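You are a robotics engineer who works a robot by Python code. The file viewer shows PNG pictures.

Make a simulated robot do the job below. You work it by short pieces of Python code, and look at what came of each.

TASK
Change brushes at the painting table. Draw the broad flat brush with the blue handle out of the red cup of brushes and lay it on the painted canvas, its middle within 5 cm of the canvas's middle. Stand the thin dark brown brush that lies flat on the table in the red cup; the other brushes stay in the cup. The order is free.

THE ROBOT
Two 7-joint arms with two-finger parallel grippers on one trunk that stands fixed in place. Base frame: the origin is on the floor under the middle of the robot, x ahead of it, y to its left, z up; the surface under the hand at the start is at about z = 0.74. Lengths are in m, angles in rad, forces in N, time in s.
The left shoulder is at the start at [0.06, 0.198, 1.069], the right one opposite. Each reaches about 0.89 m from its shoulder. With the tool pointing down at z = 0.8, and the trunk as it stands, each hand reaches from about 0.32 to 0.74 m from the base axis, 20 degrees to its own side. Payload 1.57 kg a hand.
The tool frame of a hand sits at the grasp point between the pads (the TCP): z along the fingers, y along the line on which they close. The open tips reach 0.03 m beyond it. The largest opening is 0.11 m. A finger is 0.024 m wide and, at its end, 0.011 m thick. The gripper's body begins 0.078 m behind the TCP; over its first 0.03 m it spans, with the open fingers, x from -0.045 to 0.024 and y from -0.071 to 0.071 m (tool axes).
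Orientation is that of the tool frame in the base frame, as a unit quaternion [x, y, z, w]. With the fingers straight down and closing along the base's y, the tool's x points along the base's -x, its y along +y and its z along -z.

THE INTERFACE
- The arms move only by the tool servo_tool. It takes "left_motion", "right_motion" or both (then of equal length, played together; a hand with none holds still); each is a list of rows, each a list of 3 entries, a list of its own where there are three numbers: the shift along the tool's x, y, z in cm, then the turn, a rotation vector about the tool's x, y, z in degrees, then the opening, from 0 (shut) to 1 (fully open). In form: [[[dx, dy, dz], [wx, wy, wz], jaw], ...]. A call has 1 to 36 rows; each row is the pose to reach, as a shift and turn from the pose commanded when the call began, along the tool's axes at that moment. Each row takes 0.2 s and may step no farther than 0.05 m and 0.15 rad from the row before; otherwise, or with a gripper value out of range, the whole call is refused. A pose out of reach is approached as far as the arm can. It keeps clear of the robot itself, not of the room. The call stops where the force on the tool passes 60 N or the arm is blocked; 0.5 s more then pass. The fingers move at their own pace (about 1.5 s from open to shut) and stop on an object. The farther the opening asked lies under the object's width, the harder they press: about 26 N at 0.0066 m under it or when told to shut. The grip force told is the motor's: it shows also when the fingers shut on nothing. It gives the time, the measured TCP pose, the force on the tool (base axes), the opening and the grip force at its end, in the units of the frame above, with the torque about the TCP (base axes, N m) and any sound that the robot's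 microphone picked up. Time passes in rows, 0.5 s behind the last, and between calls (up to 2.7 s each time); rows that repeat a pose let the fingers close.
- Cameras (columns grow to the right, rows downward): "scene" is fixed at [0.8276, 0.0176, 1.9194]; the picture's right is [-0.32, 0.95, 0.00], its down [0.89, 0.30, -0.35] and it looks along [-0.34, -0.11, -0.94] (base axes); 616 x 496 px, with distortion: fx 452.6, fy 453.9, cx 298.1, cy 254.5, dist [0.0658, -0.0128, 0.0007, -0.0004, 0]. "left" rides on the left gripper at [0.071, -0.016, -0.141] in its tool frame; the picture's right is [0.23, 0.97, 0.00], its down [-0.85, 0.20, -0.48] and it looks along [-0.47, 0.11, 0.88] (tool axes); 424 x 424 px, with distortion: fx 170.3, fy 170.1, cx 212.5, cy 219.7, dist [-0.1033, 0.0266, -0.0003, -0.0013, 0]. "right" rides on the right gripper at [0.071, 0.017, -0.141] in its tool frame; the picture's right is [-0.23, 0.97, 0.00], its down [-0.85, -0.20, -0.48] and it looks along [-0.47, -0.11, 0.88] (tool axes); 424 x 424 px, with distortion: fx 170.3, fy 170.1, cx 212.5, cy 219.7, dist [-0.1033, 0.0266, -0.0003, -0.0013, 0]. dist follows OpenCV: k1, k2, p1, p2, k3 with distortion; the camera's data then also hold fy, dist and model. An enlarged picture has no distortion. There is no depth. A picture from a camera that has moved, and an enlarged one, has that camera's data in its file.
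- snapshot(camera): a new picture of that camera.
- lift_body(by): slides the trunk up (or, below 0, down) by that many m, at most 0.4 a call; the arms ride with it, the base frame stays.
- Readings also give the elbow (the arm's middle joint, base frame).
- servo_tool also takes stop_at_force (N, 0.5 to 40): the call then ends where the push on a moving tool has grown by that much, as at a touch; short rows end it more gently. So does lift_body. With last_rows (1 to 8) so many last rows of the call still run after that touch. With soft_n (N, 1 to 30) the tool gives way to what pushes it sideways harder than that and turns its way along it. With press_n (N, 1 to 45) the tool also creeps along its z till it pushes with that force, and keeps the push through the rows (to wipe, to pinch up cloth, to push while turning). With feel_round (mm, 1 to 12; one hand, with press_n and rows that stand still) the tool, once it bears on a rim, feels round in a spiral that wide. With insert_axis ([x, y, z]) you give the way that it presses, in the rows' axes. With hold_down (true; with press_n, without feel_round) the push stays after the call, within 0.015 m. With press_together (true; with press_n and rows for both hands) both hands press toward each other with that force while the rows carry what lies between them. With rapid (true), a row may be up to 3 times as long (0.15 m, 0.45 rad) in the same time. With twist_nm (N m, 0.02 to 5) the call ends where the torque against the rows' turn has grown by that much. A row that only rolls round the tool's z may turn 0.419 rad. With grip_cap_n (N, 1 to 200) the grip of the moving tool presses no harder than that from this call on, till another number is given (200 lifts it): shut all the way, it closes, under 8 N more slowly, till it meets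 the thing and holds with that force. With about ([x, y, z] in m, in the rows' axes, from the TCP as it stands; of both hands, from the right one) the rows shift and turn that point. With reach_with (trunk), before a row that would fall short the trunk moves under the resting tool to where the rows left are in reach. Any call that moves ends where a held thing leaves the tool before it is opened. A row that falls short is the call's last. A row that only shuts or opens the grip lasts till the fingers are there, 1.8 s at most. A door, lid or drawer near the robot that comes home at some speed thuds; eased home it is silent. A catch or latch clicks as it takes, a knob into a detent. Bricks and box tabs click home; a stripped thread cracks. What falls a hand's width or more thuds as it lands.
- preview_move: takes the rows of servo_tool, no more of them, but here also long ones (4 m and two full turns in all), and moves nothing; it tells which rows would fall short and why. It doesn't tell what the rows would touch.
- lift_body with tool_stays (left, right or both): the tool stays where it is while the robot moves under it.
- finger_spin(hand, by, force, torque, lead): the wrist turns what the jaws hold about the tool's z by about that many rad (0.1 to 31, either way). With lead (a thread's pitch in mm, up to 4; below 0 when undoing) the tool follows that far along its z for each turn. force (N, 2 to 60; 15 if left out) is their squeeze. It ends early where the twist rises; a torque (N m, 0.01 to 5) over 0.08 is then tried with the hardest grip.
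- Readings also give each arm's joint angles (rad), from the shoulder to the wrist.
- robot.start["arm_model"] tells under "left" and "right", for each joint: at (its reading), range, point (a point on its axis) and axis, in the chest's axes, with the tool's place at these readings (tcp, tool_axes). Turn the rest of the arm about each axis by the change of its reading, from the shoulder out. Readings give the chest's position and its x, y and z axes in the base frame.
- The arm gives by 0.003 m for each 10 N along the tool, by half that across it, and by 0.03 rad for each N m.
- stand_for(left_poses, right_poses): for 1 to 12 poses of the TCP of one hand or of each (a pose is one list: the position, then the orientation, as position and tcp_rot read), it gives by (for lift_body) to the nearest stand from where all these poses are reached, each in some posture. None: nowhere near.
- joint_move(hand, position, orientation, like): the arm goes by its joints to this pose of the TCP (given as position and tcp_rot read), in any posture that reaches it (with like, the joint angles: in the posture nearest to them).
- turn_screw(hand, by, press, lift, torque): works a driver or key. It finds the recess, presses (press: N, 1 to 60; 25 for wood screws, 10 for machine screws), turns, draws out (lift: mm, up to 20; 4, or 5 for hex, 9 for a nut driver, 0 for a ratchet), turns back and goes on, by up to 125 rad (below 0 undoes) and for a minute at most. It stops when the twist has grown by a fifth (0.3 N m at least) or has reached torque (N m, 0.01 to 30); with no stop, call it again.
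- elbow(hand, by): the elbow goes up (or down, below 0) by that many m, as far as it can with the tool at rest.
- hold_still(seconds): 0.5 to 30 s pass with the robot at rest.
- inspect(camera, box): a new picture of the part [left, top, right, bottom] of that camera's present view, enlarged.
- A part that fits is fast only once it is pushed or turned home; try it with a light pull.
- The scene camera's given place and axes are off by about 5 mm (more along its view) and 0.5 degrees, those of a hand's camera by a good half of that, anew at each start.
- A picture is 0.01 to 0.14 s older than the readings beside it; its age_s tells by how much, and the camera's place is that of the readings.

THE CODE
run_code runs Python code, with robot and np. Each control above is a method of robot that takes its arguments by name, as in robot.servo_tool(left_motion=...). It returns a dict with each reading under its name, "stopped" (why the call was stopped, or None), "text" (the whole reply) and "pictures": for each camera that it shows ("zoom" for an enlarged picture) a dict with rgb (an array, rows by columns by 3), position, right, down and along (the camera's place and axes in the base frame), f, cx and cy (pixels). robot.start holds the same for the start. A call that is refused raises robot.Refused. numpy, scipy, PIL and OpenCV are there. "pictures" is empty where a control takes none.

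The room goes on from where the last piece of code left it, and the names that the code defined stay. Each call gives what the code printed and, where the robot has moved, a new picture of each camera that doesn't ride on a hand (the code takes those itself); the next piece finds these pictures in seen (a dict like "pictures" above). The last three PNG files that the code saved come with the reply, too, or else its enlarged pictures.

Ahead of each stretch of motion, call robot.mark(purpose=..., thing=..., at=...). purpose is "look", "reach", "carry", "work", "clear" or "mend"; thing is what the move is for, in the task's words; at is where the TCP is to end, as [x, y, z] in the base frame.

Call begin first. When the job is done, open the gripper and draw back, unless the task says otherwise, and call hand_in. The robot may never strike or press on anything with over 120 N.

Request:
begin()

```text
The code runs in /workdir/runs/start0.
time: 0.0
left_position: [0.5305, 0.4065, 1.0433]
left_tcp_rot: [0.001, 1.0, 0.0, -0.001]
left_ft_force: [-0.2, -0.3, 0.1]
left_moment: [0.0, -0.03, 0.0]
left_width: 0.11
left_gripper_force: 0.1
left_joint angles: [-0.206, 0.447, -0.665, 1.285, -0.054, 1.361, -0.384]
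left_elbow: [0.2193, 0.2795, 1.3229]
right_position: [0.3905, -0.2969, 1.074]
right_tcp_rot: [0.0, 1.0, 0.0, -0.001]
right_ft_force: [-0.2, -0.2, 0.0]
right_moment: [0.0, 0.02, 0.0]
right_width: 0.1103
right_gripper_force: 0.1
right_joint angles: [0.719, -0.171, 0.621, 1.941, -0.258, 1.311, -0.04]
right_elbow: [0.0539, -0.2759, 1.3695]
trunk travel left (down, up): [-0.517, 0.073]
chest position: [0.002, -0.0004, 1.0689]
chest axes: [[1.0, 0.0004, -0.0014], [-0.0004, 1.0, -0.0002], [0.0014, 0.0002, 1.0]]
at 0 s; pictures: scene
```

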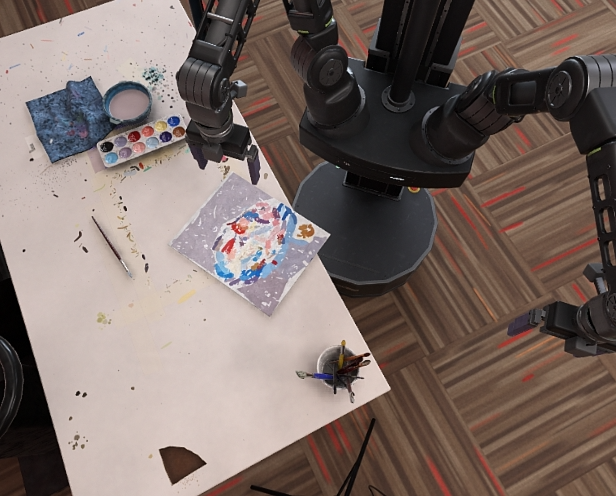

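```python
from PIL import Image
import cv2
print(robot.start.keys())
print({k:(v if k!='rgb' else v.shape) for k,v in robot.start['pictures']['scene'].items()})
def save(p,name,scale=1):
    im=Image.fromarray(p['rgb'] if isinstance(p,dict) else p)
    if scale!=1: im=im.resize((int(im.width*scale),int(im.height*scale)),Image.LANCZOS)
    im.save(name)
z1=robot.inspect(camera='scene',box=[285,320,395,420])['pictures']['zoom']; save(z1,'z1.png')
z2=robot.inspect(camera='scene',box=[65,200,165,300])['pictures']['zoom']; save(z2,'z2.png')
z3=robot.inspect(camera='scene',box=[155,160,345,330])['pictures']['zoom']; save(z3,'z3.png')
print({k:(v if k!='rgb' else v.shape) for k,v in z1.items()})
print(robot.start['arm_model'])
```

```text
dict_keys(['stopped', 'text', 'time', 'left_position', 'left_tcp_rot', 'left_ft_force', 'left_moment', 'left_width', 'left_gripper_force', 'left_joint angles', 'left_elbow', 'right_position', 'right_tcp_rot', 'right_ft_force', 'right_moment', 'right_width', 'right_gripper_force', 'right_joint angles', 'right_elbow', 'trunk travel left (down, up)', 'chest position', 'chest axes', 'pictures', 'arm_model'])
{'position': array([0.8276, 0.0176, 1.9194]), 'right': array([-0.3211,  0.9471,  0.    ]), 'down': array([ 0.8857,  0.3003, -0.354 ]), 'along': array([-0.3352, -0.1137, -0.9353]), 'f': 452.6, 'cx': 298.1, 'cy': 254.5, 'fy': 453.9, 'dist': array([ 0.0658, -0.0128,  0.0007, -0.0004,  0.    ]), 'model': 'radial', 'age_s': 0.122, 'rgb': (496, 616, 3)}
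{'position': array([0.8276, 0.0176, 1.9194]), 'right': array([-0.3211,  0.9471,  0.    ]), 'down': array([ 0.8857,  0.3003, -0.354 ]), 'along': array([-0.3352, -0.1137, -0.9353]), 'f': 2299.7, 'cx': 96.0, 'cy': -330.3, 'age_s': 0.122, 'rgb': (500, 616, 3)}
{'left': {'at': [-0.20647, 0.44611, -0.66567, 1.28404, -0.05358, 1.36066, -0.38432], 'range': [[-2.25147, 2.25147], [-1.46608, 2.05949], [-2.56563, 2.56563], [0.03491, 2.56563], [-2.86234, 2.86234], [-1.41372, 1.41372], [-3.00197, 3.00197]], 'point': [[0.0587, 0.1433, -0.1502], [0.0585, 0.1982, 0.0004], [0.0974, 0.2191, 0.0815], [0.2178, 0.2792, 0.2538], [0.3213, 0.3231, 0.2668], [0.528, 0.4064, 0.2197], [0.5281, 0.4064, 0.1497]], 'axis': [[-0.0013, 0.3427, 0.9394], [0.2055, 0.9195, -0.3352], [-0.421, -0.2261, -0.8784], [-0.3839, 0.9218, -0.0533], [-0.9073, -0.3659, 0.2071], [-0.3742, 0.9273, -0.0009], [-0.0018, 0.0002, 1.0]], 'slides': [False, False, False, False, False, False, False], 'tcp': [0.5284, 0.4064, -0.0233], 'tool_axes': [[-1.0, 0.0009, -0.0018], [0.0009, 1.0, -0.0002], [0.0018, -0.0002, -1.0]]}, 'right': {'at': [0.71925, -0.17034, 0.62169, 1.9415, -0.25813, 1.31022, -0.03997], 'range': [[-2.25147, 2.25147], [-1.46608, 2.05949], [-2.56563, 2.56563], [0.03491, 2.56563], [-2.86234, 2.86234], [-1.41372, 1.41372], [-3.00197, 3.00197]], 'point': [[0.0587, -0.1436, -0.1503], [0.0585, -0.1986, 0.0003], [0.0466, -0.2202, 0.0893], [0.0544, -0.2752, 0.3008], [0.1665, -0.2888, 0.307], [0.3865, -0.2975, 0.2487], [0.3867, -0.2975, 0.1787]], 'axis': [[0.0013, 0.3431, -0.9393], [0.6584, 0.7067, 0.259], [-0.1289, -0.2332, 0.9639], [0.1034, 0.9635, 0.2469], [0.9659, -0.0381, -0.256], [0.0394, 0.9992, 0.0002], [0.0017, 0.0001, -1.0]], 'slides': [False, False, False, False, False, False, False], 'tcp': [0.387, -0.2975, 0.0057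], 'tool_axes': [[-1.0, -0.0005, -0.0017], [-0.0005, 1.0, 0.0001], [0.0017, 0.0001, -1.0]]}}
at 0 s; pictures: z1.png, z2.png, z3.png
```

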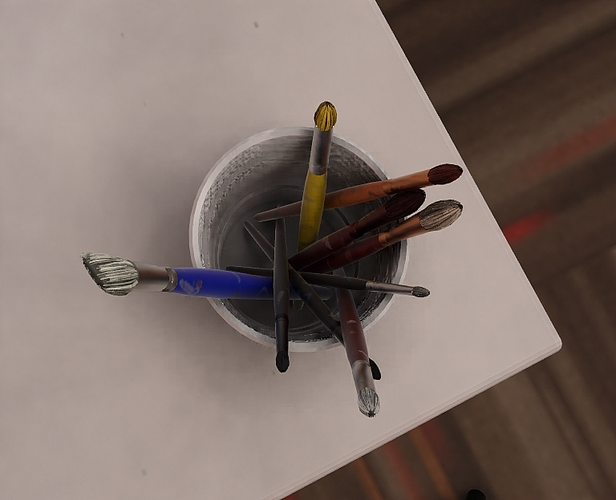

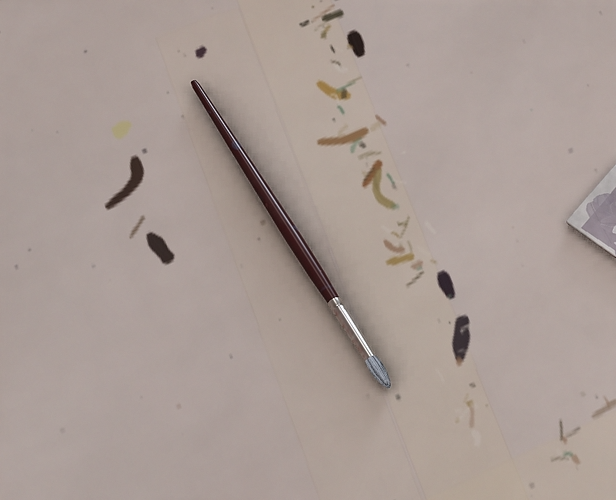

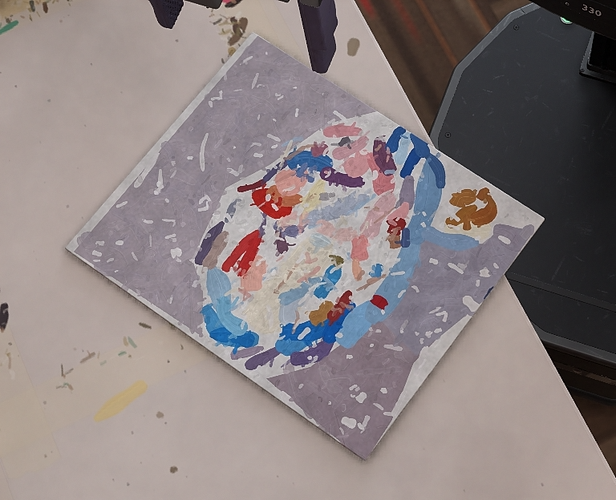

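```python
sc0=robot.start['pictures']['scene']
L0=robot.snapshot(camera='left')['pictures']['left']; R0=robot.snapshot(camera='right')['pictures']['right']
save(L0,'l.png',2); save(R0,'r.png',2); save(sc0,'s.png',2)
for p in (L0,R0): print({k:(v if k!='rgb' else v.shape) for k,v in p.items()})
def ray(p,u,v):
    if 'dist' in p and p.get('dist') is not None:
        K=np.array([[p['f'],0,p['cx']],[0,p.get('fy',p['f']),p['cy']],[0,0,1.]])
        x,y=cv2.undistortPointsIter(np.array([[[u,v]]],float),K,np.array(p['dist'],float),None,None,(3,100,1e-9))[0,0]
    else:
        x=(u-p['cx'])/p['f']; y=(v-p['cy'])/p.get('fy',p['f'])
    d=x*np.array(p['right'])+y*np.array(p['down'])+np.array(p['along'])
    return np.array(p['position'],float), d/np.linalg.norm(d)
def onz(p,u,v,z):
    o,d=ray(p,u,v); return o+d*(z-o[2])/d[2]
def proj(p,P):
    P=np.atleast_2d(P)-np.array(p['position'])
    M=np.array([p['right'],p['down'],p['along']])
    c=P@np.linalg.inv(M)
    x=c[:,0]/c[:,2]; y=c[:,1]/c[:,2]
    if p.get('dist') is not None:
        k1,k2,p1,p2,k3=p['dist']; r2=x*x+y*y; s=1+k1*r2+k2*r2**2+k3*r2**3
        x,y=x*s+2*p1*x*y+p2*(r2+2*x*x), y*s+p1*(r2+2*y*y)+2*p2*x*y
    return np.stack([p['f']*x+p['cx'],p.get('fy',p['f'])*y+p['cy']],1)
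def tri(*rs):
    A=np.zeros((3,3));b=np.zeros(3)
    for o,d in rs:
        M=np.eye(3)-np.outer(d,d);A+=M;b+=M@o
    P=np.linalg.solve(A,b)
    return P,[float(np.linalg.norm(np.cross(P-o,d))) for o,d in rs]
np.set_printoptions(precision=4,suppress=True)
print('thin',onz(z2,194,81,.744),onz(z2,334,298,.744),onz(z2,389,387,.744))
for uv in [(254,32),(544,218),(367,460),(66,248)]: print('canvas',onz(z3,*uv,.75))
print('cup',onz(z1,300,238,.85),onz(z1,190,238,.85),onz(z1,410,238,.85))
print('corner',onz(z1,563,347,.74))
```

```text
{'position': array([0.4611, 0.391 , 1.1836]), 'right': array([-0.2285,  0.9735, -0.0013]), 'down': array([0.8552, 0.2013, 0.4777]), 'along': array([ 0.4653,  0.1081, -0.8785]), 'f': 170.3, 'cx': 212.5, 'cy': 219.7, 'fy': 170.1, 'dist': array([-0.1033,  0.0266, -0.0003, -0.0013,  0.    ]), 'model': 'radial', 'age_s': 0.137, 'rgb': (424, 424, 3)}
{'position': array([ 0.319 , -0.2793,  1.2146]), 'right': array([2.264e-01, 9.741e-01, 3.000e-04]), 'down': array([ 0.8558, -0.199 ,  0.4775]), 'along': array([ 0.4651, -0.1078, -0.8786]), 'f': 170.3, 'cx': 212.5, 'cy': 219.7, 'fy': 170.1, 'dist': array([-0.1033,  0.0266, -0.0003, -0.0013,  0.    ]), 'model': 'radial', 'age_s': 0.127, 'rgb': (424, 424, 3)}
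thin [ 0.4833 -0.7149  0.744 ] [ 0.5762 -0.5805  0.744 ] [ 0.6128 -0.5293  0.744 ]
canvas [ 0.2214 -0.3943  0.75  ]
canvas [ 0.3218 -0.0587  0.75  ]
canvas [ 0.5953 -0.138   0.75  ]
canvas [ 0.4955 -0.4755  0.75  ]
cup [0.6762 0.0642 0.85  ] [0.6922 0.0168 0.85  ] [0.6601 0.1115 0.85  ]
corner [0.6693 0.2071 0.74  ]
at 0 s; pictures: l.png, r.png, s.png
```

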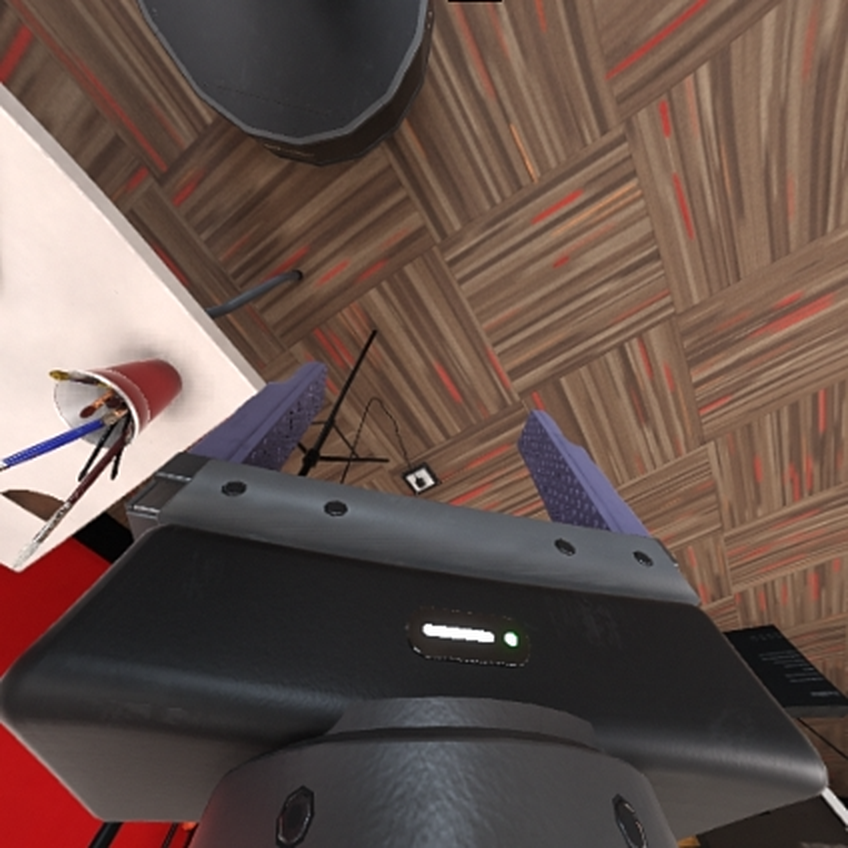

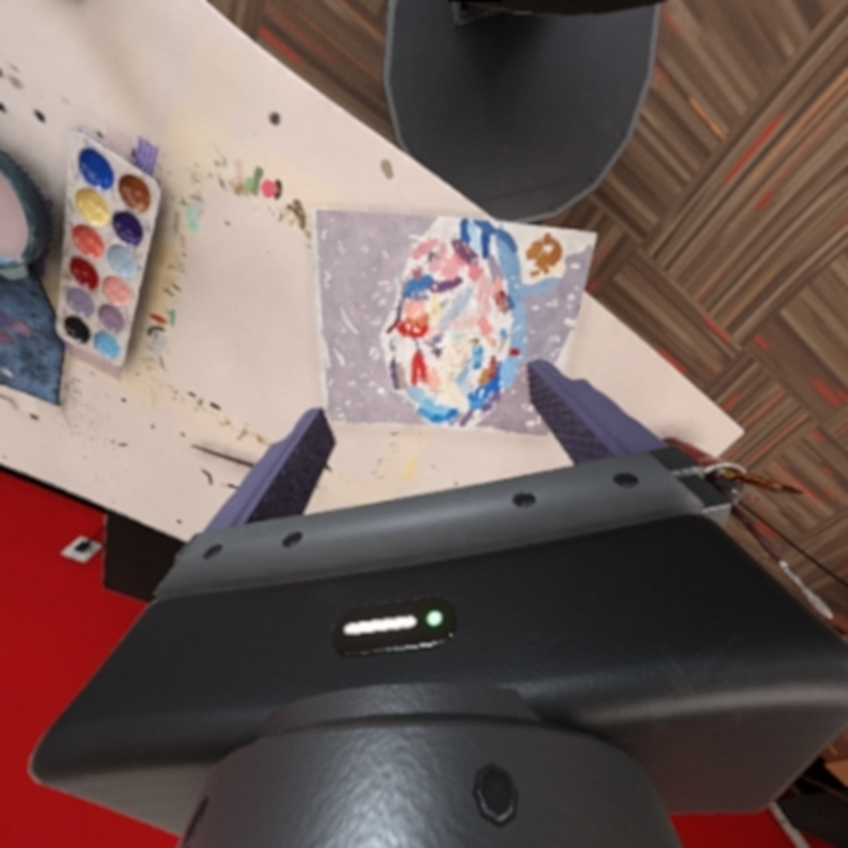

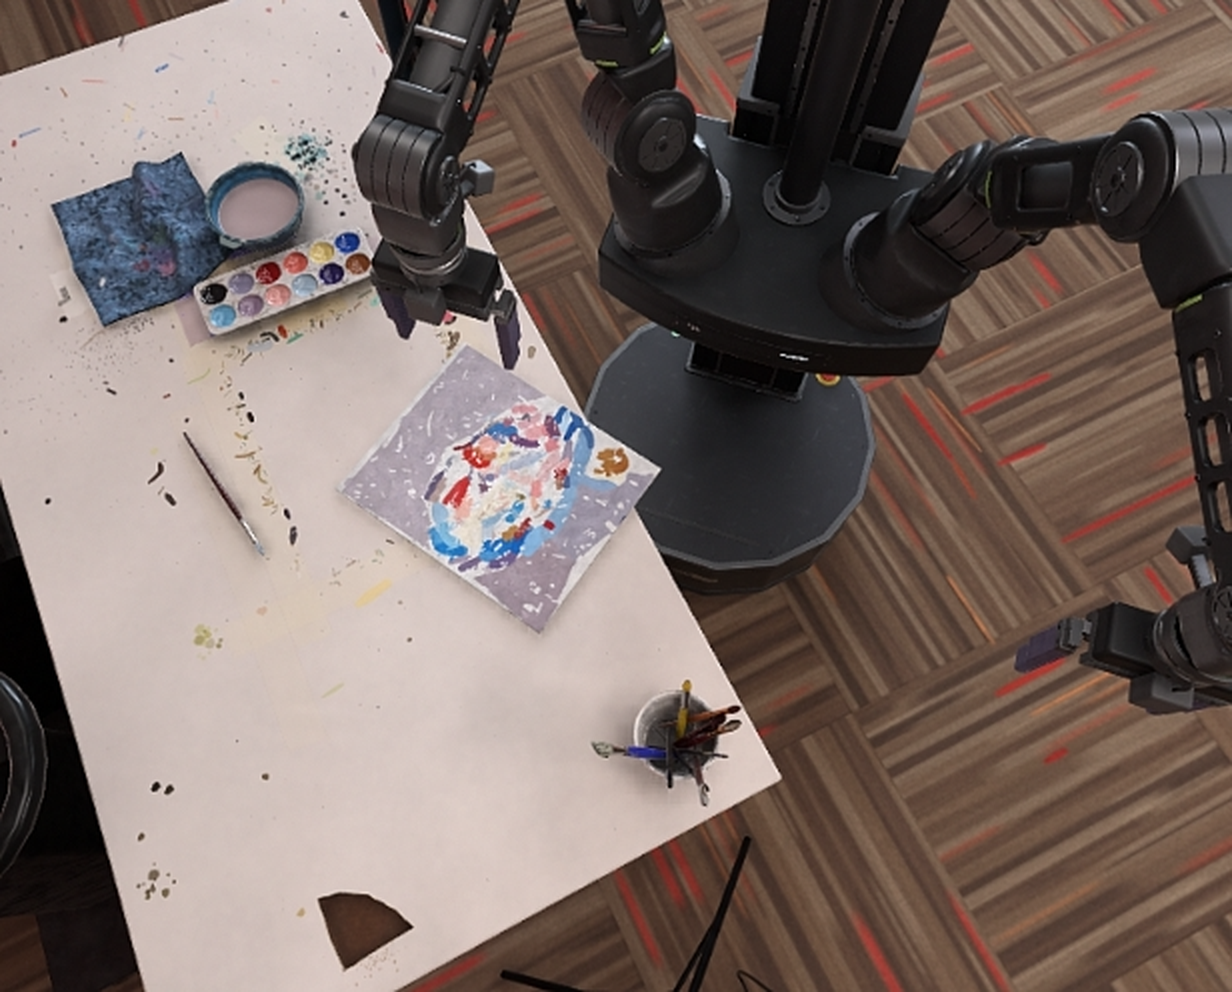

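```python
zl=robot.inspect(camera='left',box=[0,165,110,295])['pictures']['zoom']; save(zl,'zl.png',2)
zr=robot.inspect(camera='right',box=[320,205,424,320])['pictures']['zoom']; save(zr,'zr.png',2)
save(z1,'z1.png',2)
for p in (zl,zr): print({k:(v if k!='rgb' else v.shape) for k,v in p.items()})
```

```text
{'position': array([0.4611, 0.391 , 1.1836]), 'right': array([-0.2285,  0.9735, -0.0013]), 'down': array([0.8552, 0.2013, 0.4777]), 'along': array([ 0.4653,  0.1081, -0.8785]), 'f': 501.6, 'cx': 714.0, 'cy': 178.0, 'age_s': 0.137, 'rgb': (424, 424, 3)}
{'position': array([ 0.319 , -0.2793,  1.2146]), 'right': array([0.2264, 0.9741, 0.0003]), 'down': array([ 0.8558, -0.199 ,  0.4775]), 'along': array([ 0.4651, -0.1078, -0.8786]), 'f': 564.3, 'cx': -366.0, 'cy': 53.8, 'age_s': 0.127, 'rgb': (424, 424, 3)}
at 0 s; pictures: zl.png, zr.png, z1.png
```

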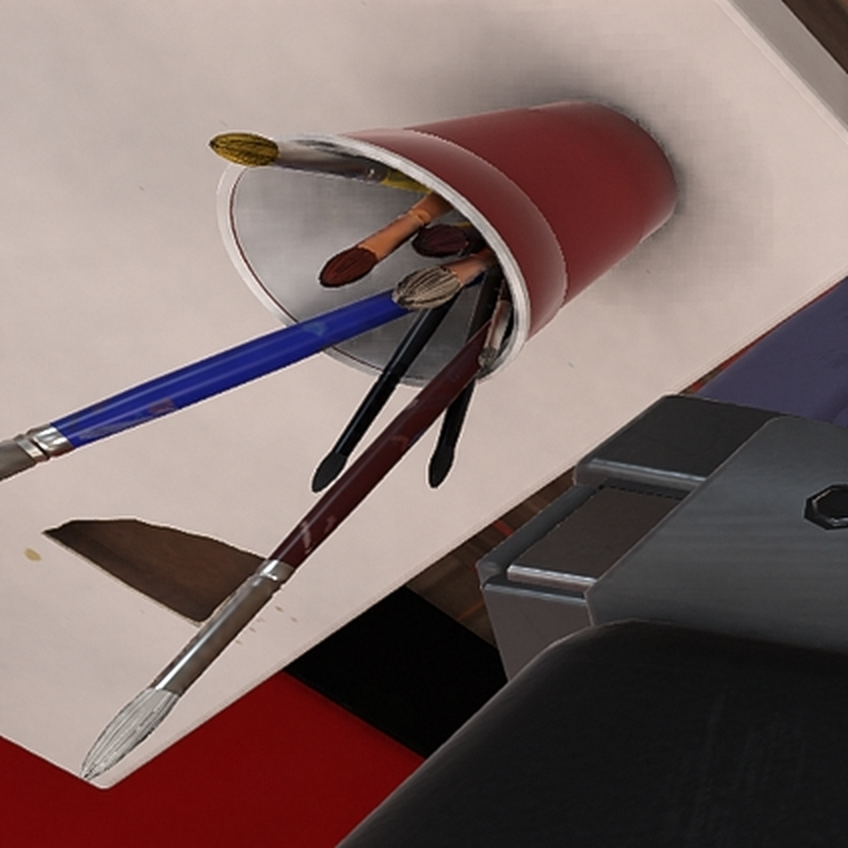

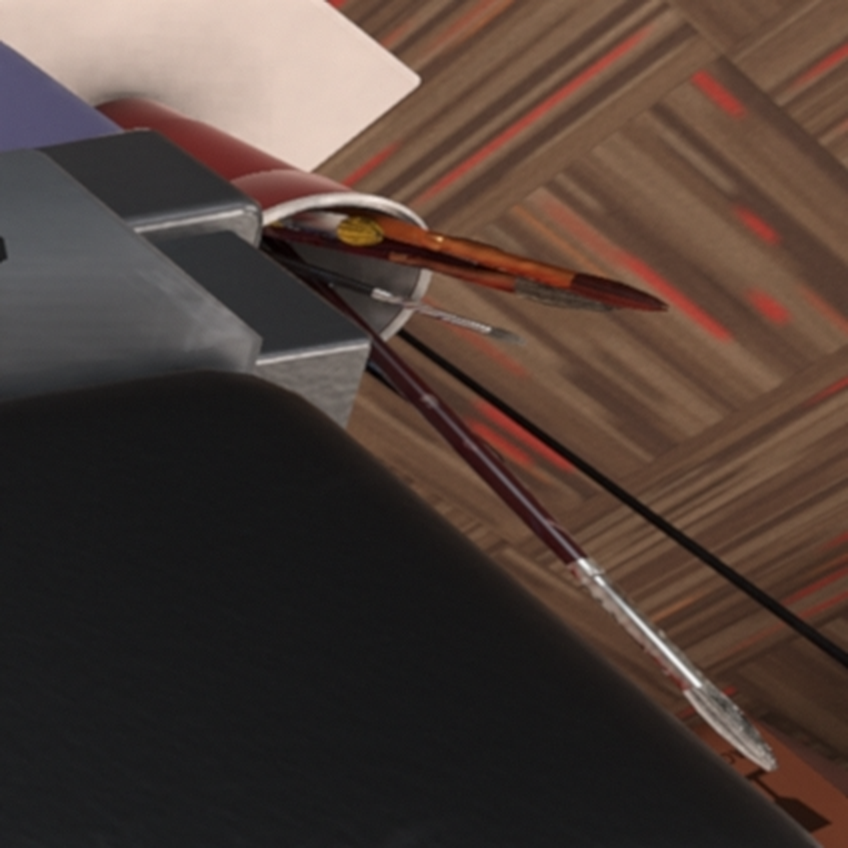

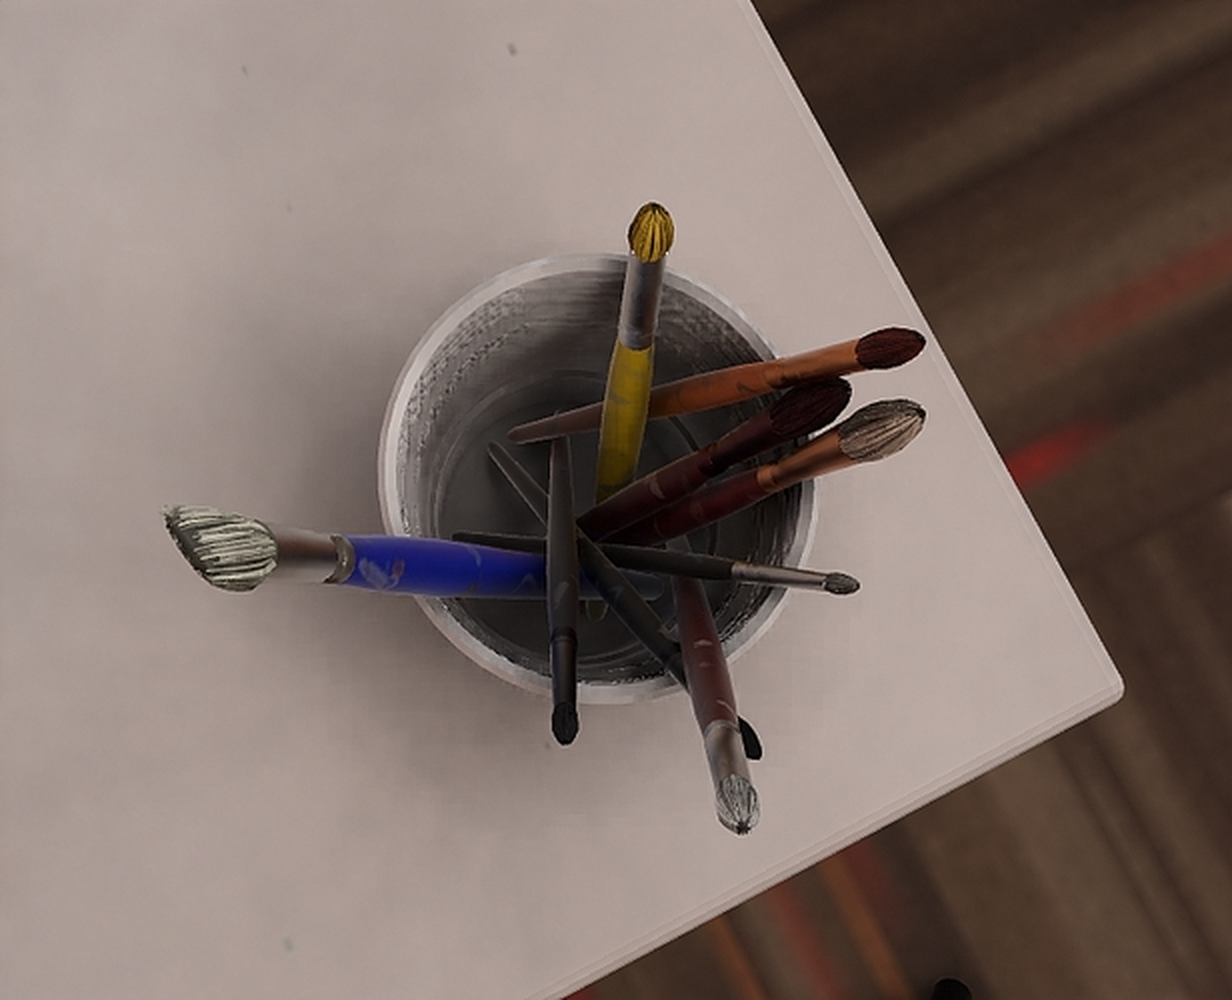

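```python
def r2(p,u,v,s=2): return ray(p,(u+.5)/s-.5,(v+.5)/s-.5)
pts={'yellow':[(653,204),(210,146),(385,235)],'orange':[(925,340),(320,283),(668,307)],'brown':[(925,410),(394,297),(620,308)],
'dred':[(850,385),(413,243),None],'long':[(744,832),(82,778),(775,768)],'longfer':[(722,730),(277,568),(580,565)],
'bluefer':[(345,560),(60,437),None],'blk1':[(565,743),(314,491),None],'blk2':[(757,758),(434,487),None],'small':[(859,586),(485,372),(522,342)],'corner':[(1124,692),None,(421,80)]}
P3={}
for k,v in pts.items():
    rs=[r2(p,*uv) for p,uv in zip((z1,zl,zr),v) if uv]
    P,e=tri(*rs);P3[k]=P;print(k,P,np.array(e))
# canvas corners
for a,b in [((254,32),(317,210)),((544,218),(597,232))]:
    print('canvas',tri(ray(z3,*a),r2(R0,*b)))
print('thin end',tri(ray(z2,194,81),r2(R0,192,445)))
# rim fit
from scipy.optimize import least_squares
rim1=[(378,470),(400,375),(470,295),(590,253),(700,280),(760,335),(820,520),(795,600),(740,660),(620,703),(520,688),(440,630)]
riml=[(217,205),(230,165),(300,132),(400,155),(470,205),(515,270),(529,325),(510,362),(420,386),(340,362),(270,315),(230,260)]
def res(x):
    r=[]
    for p,L in((z1,rim1),(zl,riml)):
        for uv in L:
            o,d=r2(p,*uv);P=o+d*(x[2]-o[2])/d[2];r.append(np.hypot(P[0]-x[0],P[1]-x[1])-x[3])
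    return r
s=least_squares(res,[.67,.06,.86,.05]);print(s.x,np.abs(s.fun).max())
# blue axis by planes
def plane(p,a,b):
    o,d1=r2(p,*a);_,d2=r2(p,*b);n=np.cross(d1,d2);return o,n/np.linalg.norm(n)
o1,n1=plane(z1,(345,560),(650,586));o2,n2=plane(zl,(60,437),(390,305))
d=np.cross(n1,n2);d/=np.linalg.norm(d);d*=np.sign(d[2]);print('blue dir',d,np.degrees(np.arccos(d[2])))
bd=d
for uv in [(165,510),(200,550),(275,553),(660,586)]:
    print(uv,tri(r2(z1,*uv),(P3['bluefer'],d)))
```

```text
yellow [0.6271 0.054  0.8899] [0.0063 0.0036 0.0046]
orange [0.6432 0.1142 0.9266] [0.0067 0.0022 0.0059]
brown [0.655  0.1185 0.912 ] [0.0075 0.0011 0.0072]
dred [0.6471 0.1093 0.8932] [0.0015 0.0015]
long [0.7564 0.0988 1.0069] [0.0051 0.001  0.0052]
longfer [0.7358 0.0948 0.9473] [0.0064 0.0025 0.0061]
bluefer [0.7219 0.0163 0.9236] [0.002 0.002]
blk1 [0.7406 0.0714 0.91  ] [0.0015 0.0015]
blk2 [0.7304 0.1105 0.9093] [0.0013 0.0013]
small [0.6921 0.1185 0.8889] [0.0073 0.0033 0.0064]
corner [0.674  0.2009 0.7417] [0.007 0.007]
canvas (array([ 0.2417, -0.381 ,  0.7889]), [0.0004288025179920902, 0.00042880251799219156])
canvas (array([ 0.3266, -0.0621,  0.7502]), [0.005664419598200882, 0.0056644195982007515])
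thin end (array([ 0.4864, -0.7083,  0.7535]), [0.0006631294844456927, 0.0006631294844457949])
[0.6794 0.0646 0.8625 0.0491] 0.0035797880693179546
blue dir [ 0.1957 -0.3948  0.8977] 26.14545596781955
(165, 510) (array([ 0.7353, -0.0198,  1.004 ]), [0.004158408787084761, 0.004158408787084734])
(200, 550) (array([ 0.7353, -0.0122,  0.9882]), [0.0006933731294511455, 0.0006933731294512809])
(275, 553) (array([0.7281, 0.0015, 0.9569]), [0.001018601256540654, 0.0010186012565406286])
(660, 586) (array([0.6843, 0.09  , 0.7556]), [0.0010181492464270685, 0.0010181492464276206])
at 0 s; pictures: none, as the robot has not moved
```

```python
from scipy.spatial.transform import Rotation as Rot, Slerp
a=robot.inspect(camera='scene',box=[490,280,590,360])['pictures']['zoom']; save(a,'a.png',1.5)
b=robot.inspect(camera='scene',box=[175,115,275,195])['pictures']['zoom']; save(b,'b.png',1.5)
c=robot.inspect(camera='right',box=[100,100,340,300])['pictures']['zoom']; save(c,'c.png',2)
fa,fb,fc=a,b,c
cmdP=np.array(robot.start['right_position']);cmdR=Rot.from_quat(robot.start['right_tcp_rot'])
def row(P,R,j,P0=None,R0_=None):
    P0=cmdP if P0 is None else P0; R0_=cmdR if R0_ is None else R0_
    return [list(map(float,R0_.inv().apply(np.array(P)-P0)*100)),list(map(float,np.degrees((R0_.inv()*R).as_rotvec()))),float(j)]
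def unit(v): v=np.array(v,float);return v/np.linalg.norm(v)
def graspR(up,appr,tilt):
    up=unit(up);z0=unit(np.array(appr)-np.dot(appr,up)*up);t=np.radians(tilt)
    z=z0*np.cos(t)-up*np.sin(t);x=-up*np.cos(t)-z0*np.sin(t);y=np.cross(z,x)
    return Rot.from_matrix(np.array([x,y,z]).T)
for tilt in (0,15,30):
    Rg=graspR(bd,[.9,.44,0],tilt);G=P3['bluefer']-0.01*bd;Pg=G-Rg.apply([0,0,.02])
    Rc=graspR([.82,.56,0],[0,0,-1],tilt)
    rows=[row(Pg-Rg.apply([0,0,.1]),Rg,.4),row(Pg,Rg,.4),row(Pg+.17*bd,Rg,0),row([.44,-.245,.79],Rc,0)]
    print(tilt,Rg.as_matrix().T,robot.preview_move(right_motion=rows)['text'])
```

```text
0 [[-0.1957  0.3948 -0.8977]
 [-0.3943  0.8065  0.4406]
 [ 0.8979  0.4401 -0.0021]] right hand would fall short: row 2, 3 (row 2: joint 1, 2 at its end (1 is at the shoulder); short by 0.057 m and 0.0 rad; another posture of the arm reaches the last pose; with reach_with the robot looks for a place from which the rows are in reach)
15 [[-0.4214  0.2675 -0.8665]
 [-0.3943  0.8065  0.4406]
 [ 0.8167  0.5273 -0.2344]] every row is in reach
30 [[-0.6184  0.1219 -0.7764]
 [-0.3943  0.8065  0.4406]
 [ 0.6798  0.5786 -0.4507]] every row is in reach
at 0 s; pictures: scene, a.png, b.png, c.png
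```

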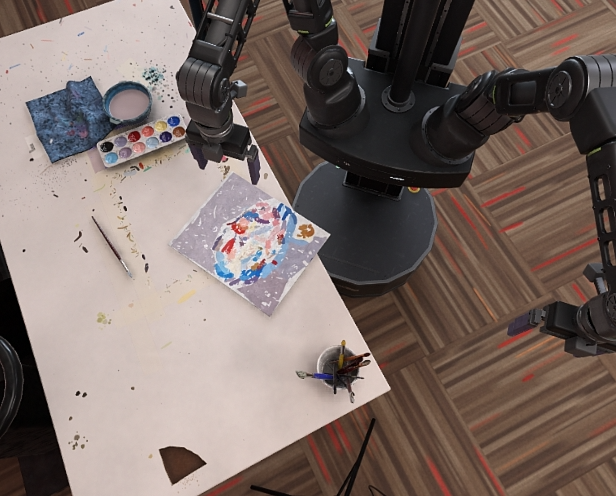

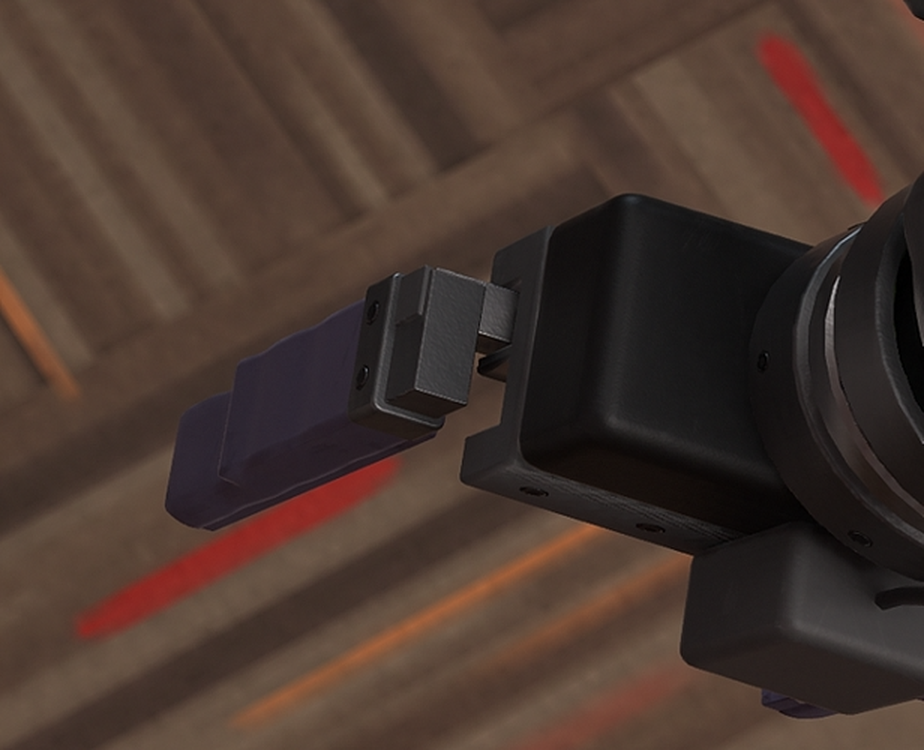

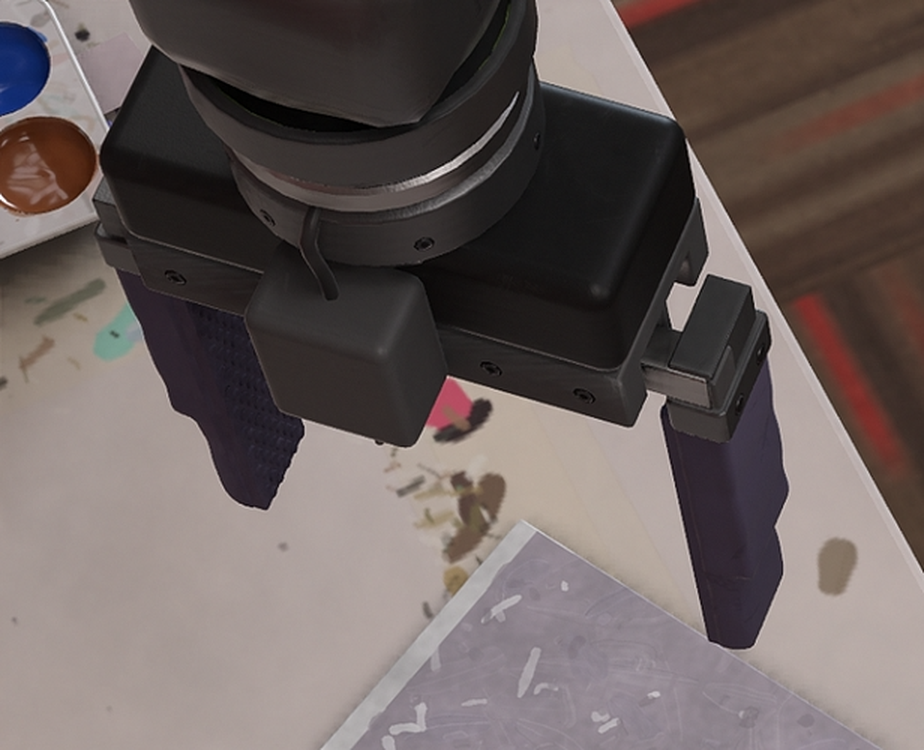

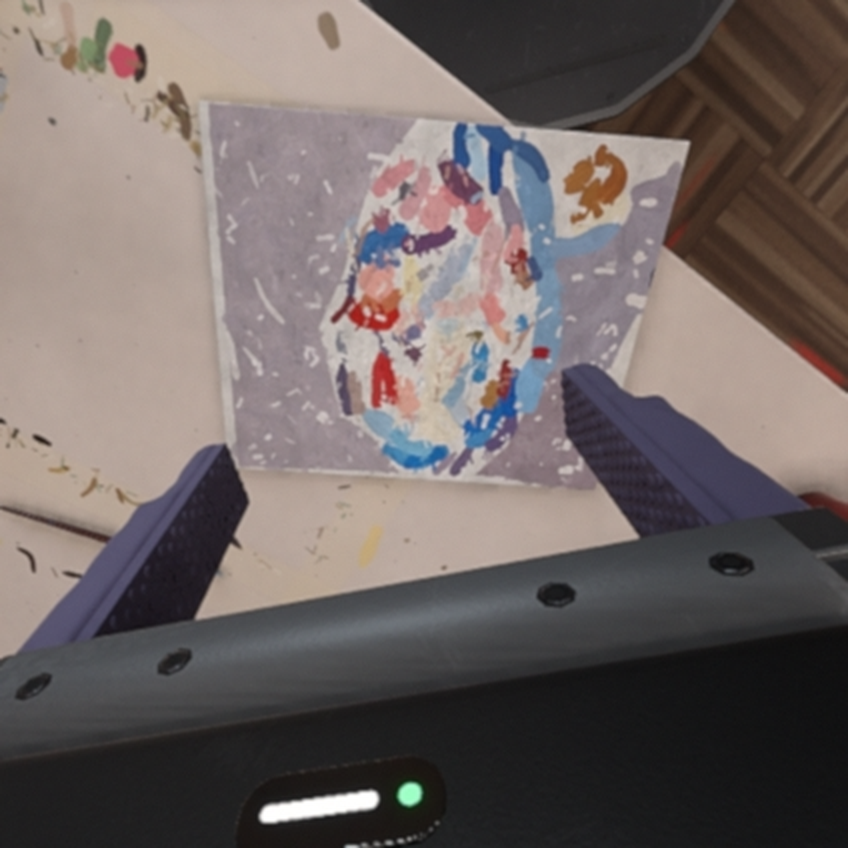

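```python
from scipy.interpolate import CubicSpline, PchipInterpolator
from scipy.spatial.transform import RotationSpline
def path(wps,P0=None,R0_=None,j0=None,dp=.04,da=.12,nmin=2):
    """smooth path through waypoints [(P,R,jaw)], eased at both ends -> list of (P,R,jaw)"""
    P0=cmdP if P0 is None else P0; R0_=cmdR if R0_ is None else R0_; j0=cmdJ if j0 is None else j0
    Ps=np.array([P0]+[w[0] for w in wps],float);Rs=Rot.concatenate([R0_]+[w[1] for w in wps]);Js=[j0]+[w[2] for w in wps]
    t=[0]
    for i in range(len(wps)):
        t.append(t[-1]+max(np.linalg.norm(Ps[i+1]-Ps[i])/dp,(Rs[i].inv()*Rs[i+1]).magnitude()/da,.05))
    fp=PchipInterpolator(t,Ps);fr=PchipInterpolator(t,(Rs[0].inv()*Rs).as_rotvec())
    tt=np.linspace(0,t[-1],600);PP=fp(tt);RR=Rs[0]*Rot.from_rotvec(fr(tt))
    ds=np.maximum(np.linalg.norm(np.diff(PP,axis=0),axis=1)/dp,(RR[:-1].inv()*RR[1:]).magnitude()/da)+1e-9
    S=np.r_[0,np.cumsum(ds)]
    n=nmin
    while True:
        w=np.array([min(1,(i+1)*.4,(n-i)*.36) for i in range(n)])
        if w.sum()>=S[-1]:break
        n+=1
    tk=np.interp(np.cumsum(w)/w.sum()*S[-1],S,tt)
    return [(fp(x),Rs[0]*Rot.from_rotvec(fr(x)),float(np.interp(x,t,Js))) for x in tk]
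cmdJ=1.0
cmdR=Rot.from_quat([0,1,0,0])
def show(r):
    print('t',r['time'],'stopped',r['stopped'],'P',r['right_position'],'err',np.array(r['right_position'])-cmdP,'rot err',np.degrees((Rot.from_quat(r['right_tcp_rot'])*cmdR.inv()).as_rotvec()))
    print(' F',r['right_ft_force'],'M',r['right_moment'],'w',r['right_width'],'gf',r['right_gripper_force'],'q',r['right_joint angles'],'elbow',r['right_elbow'],'chest',r['chest position'])
    for l in r['text'].split('\n'):
        if not l.startswith(('left_','right_','time','chest','trunk')):print('  >',l)
def run(poses,**kw):
    global cmdP,cmdR,cmdJ,last
    r=robot.servo_tool(right_motion=[row(*p) for p in poses],**kw)
    cmdP,cmdR,cmdJ=np.array(poses[-1][0]),poses[-1][1],poses[-1][2]
    show(r)
    if r['stopped']:
        cmdP=np.array(r['right_position']);cmdR=Rot.from_quat(r['right_tcp_rot'])
    last=r
    return r
def prev(poses): 
    return robot.preview_move(right_motion=[row(*p) for p in poses])['text']
def az(a): return np.array([np.cos(np.radians(a)),np.sin(np.radians(a)),0])
td=unit([.572,.82,0])
for tilt,A in ((15,26),(20,30),(20,40),(25,35),(15,40)):
    Rg=graspR(bd,az(A),tilt);G=P3['bluefer']-0.01*bd;Pg=G-Rg.apply([0,0,.02])
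    Rc=graspR(az(40),[0,0,-1],tilt)
    ps=[(Pg-Rg.apply([0,0,.08]),Rg,.4),(Pg,Rg,.4),(Pg+.17*bd,Rg,0),([.44,-.245,.79],Rc,0)]
    print(tilt,A,Rg.apply([0,0,1]),prev(ps))
for tilt in (0,10,15):
  for A in (26,45,60):
    Rt=graspR(td,[0,0,-1],tilt);up=unit([.1,-.1,1]);Ri=graspR(up,az(A),tilt);Gi=np.array([.69,.03,.915])-Ri.apply([0,0,.025])
    ps=[([.575,-.583,.85],Rt,.3),([.575,-.583,.772],Rt,.3),([.575,-.583,.85],Rt,.3),(Gi+.16*up,Ri,0),(Gi,Ri,0),(Gi-Ri.apply([0,0,.06]),Ri,0)]
    print('thin',tilt,A,prev(ps))
# fingertip check
Rm=Rot.from_quat(robot.start['right_tcp_rot'])
for s in(-1,1):
    print((proj(fc,np.array(robot.start['right_position'])+Rm.apply([[.012,s*.055,.03],[-.012,s*.055,.03]]))+.5)*2-.5)
```

```text
15 26 [ 0.817   0.5267 -0.2347] every row is in reach
20 30 [ 0.7523  0.5947 -0.2834] every row is in reach
20 40 [ 0.6761  0.7036 -0.2189] every row is in reach
25 35 [ 0.6731  0.6641 -0.3254] every row is in reach
15 40 [ 0.7131  0.6866 -0.1417] every row is in reach
thin 0 26 every row is in reach
thin 0 45 every row is in reach
thin 0 60 every row is in reach
thin 10 26 every row is in reach
thin 10 45 every row is in reach
thin 10 60 every row is in reach
thin 15 26 every row is in reach
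thin 15 45 every row is in reach
thin 15 60 every row is in reach
[[224.0661 448.6107]
 [248.9853 508.8083]]
[[552.4292 375.8498]
 [559.0261 444.3284]]
at 0 s; pictures: scene
```

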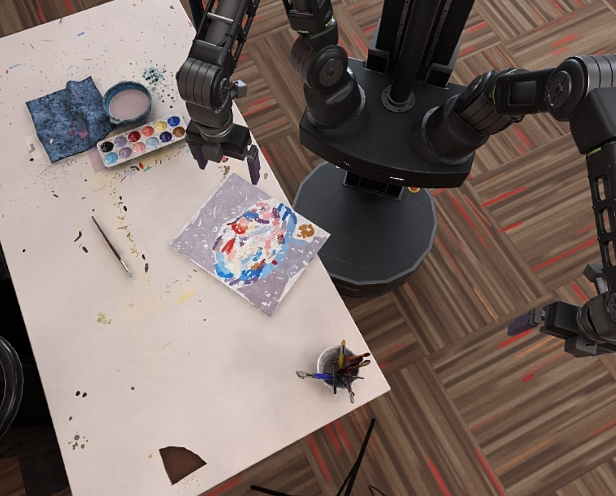

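```python
Rg=graspR(bd,az(35),20);G=P3['bluefer']-0.012*bd;Pg=G-Rg.apply([0,0,.02])
pre=Pg-Rg.apply([0,0,.07])
ps=path([(pre,Rg,.4)])
print(len(ps),prev(ps))
robot.mark(purpose='reach',thing='broad flat brush with the blue handle',at=[float(v) for v in Pg])
r=run(ps)
print(r['pictures'].keys())
R1=robot.snapshot(camera='right')['pictures']['right'];save(R1,'r.png',2)
R1z=robot.inspect(camera='right',box=[130,70,330,270])['pictures']['zoom'];save(R1z,'rz.png',2)
S1z=robot.inspect(camera='scene',box=[250,295,390,410])['pictures']['zoom'];save(S1z,'sz.png',2)
```

```text
13 every row is in reach
t 4.0 stopped None P [0.654, -0.0374, 0.9344] err [-0.0011  0.0001 -0.0011] rot err [-0.1546  0.1054  0.2138]
 F [-0.1, -0.1, 0.0] M [0.0, -0.02, 0.01] w 0.0425 gf 0.1 q [0.958, 1.229, 1.143, 1.939, 0.106, -0.199, -1.197] elbow [0.2575, -0.4392, 1.0773] chest [0.0031, 0.0003, 1.069]
  > right joints allow a turn about the tool's z of: [5.76, -3.665]
dict_keys([])
at 4 s; pictures: scene, r.png, rz.png, sz.png
```

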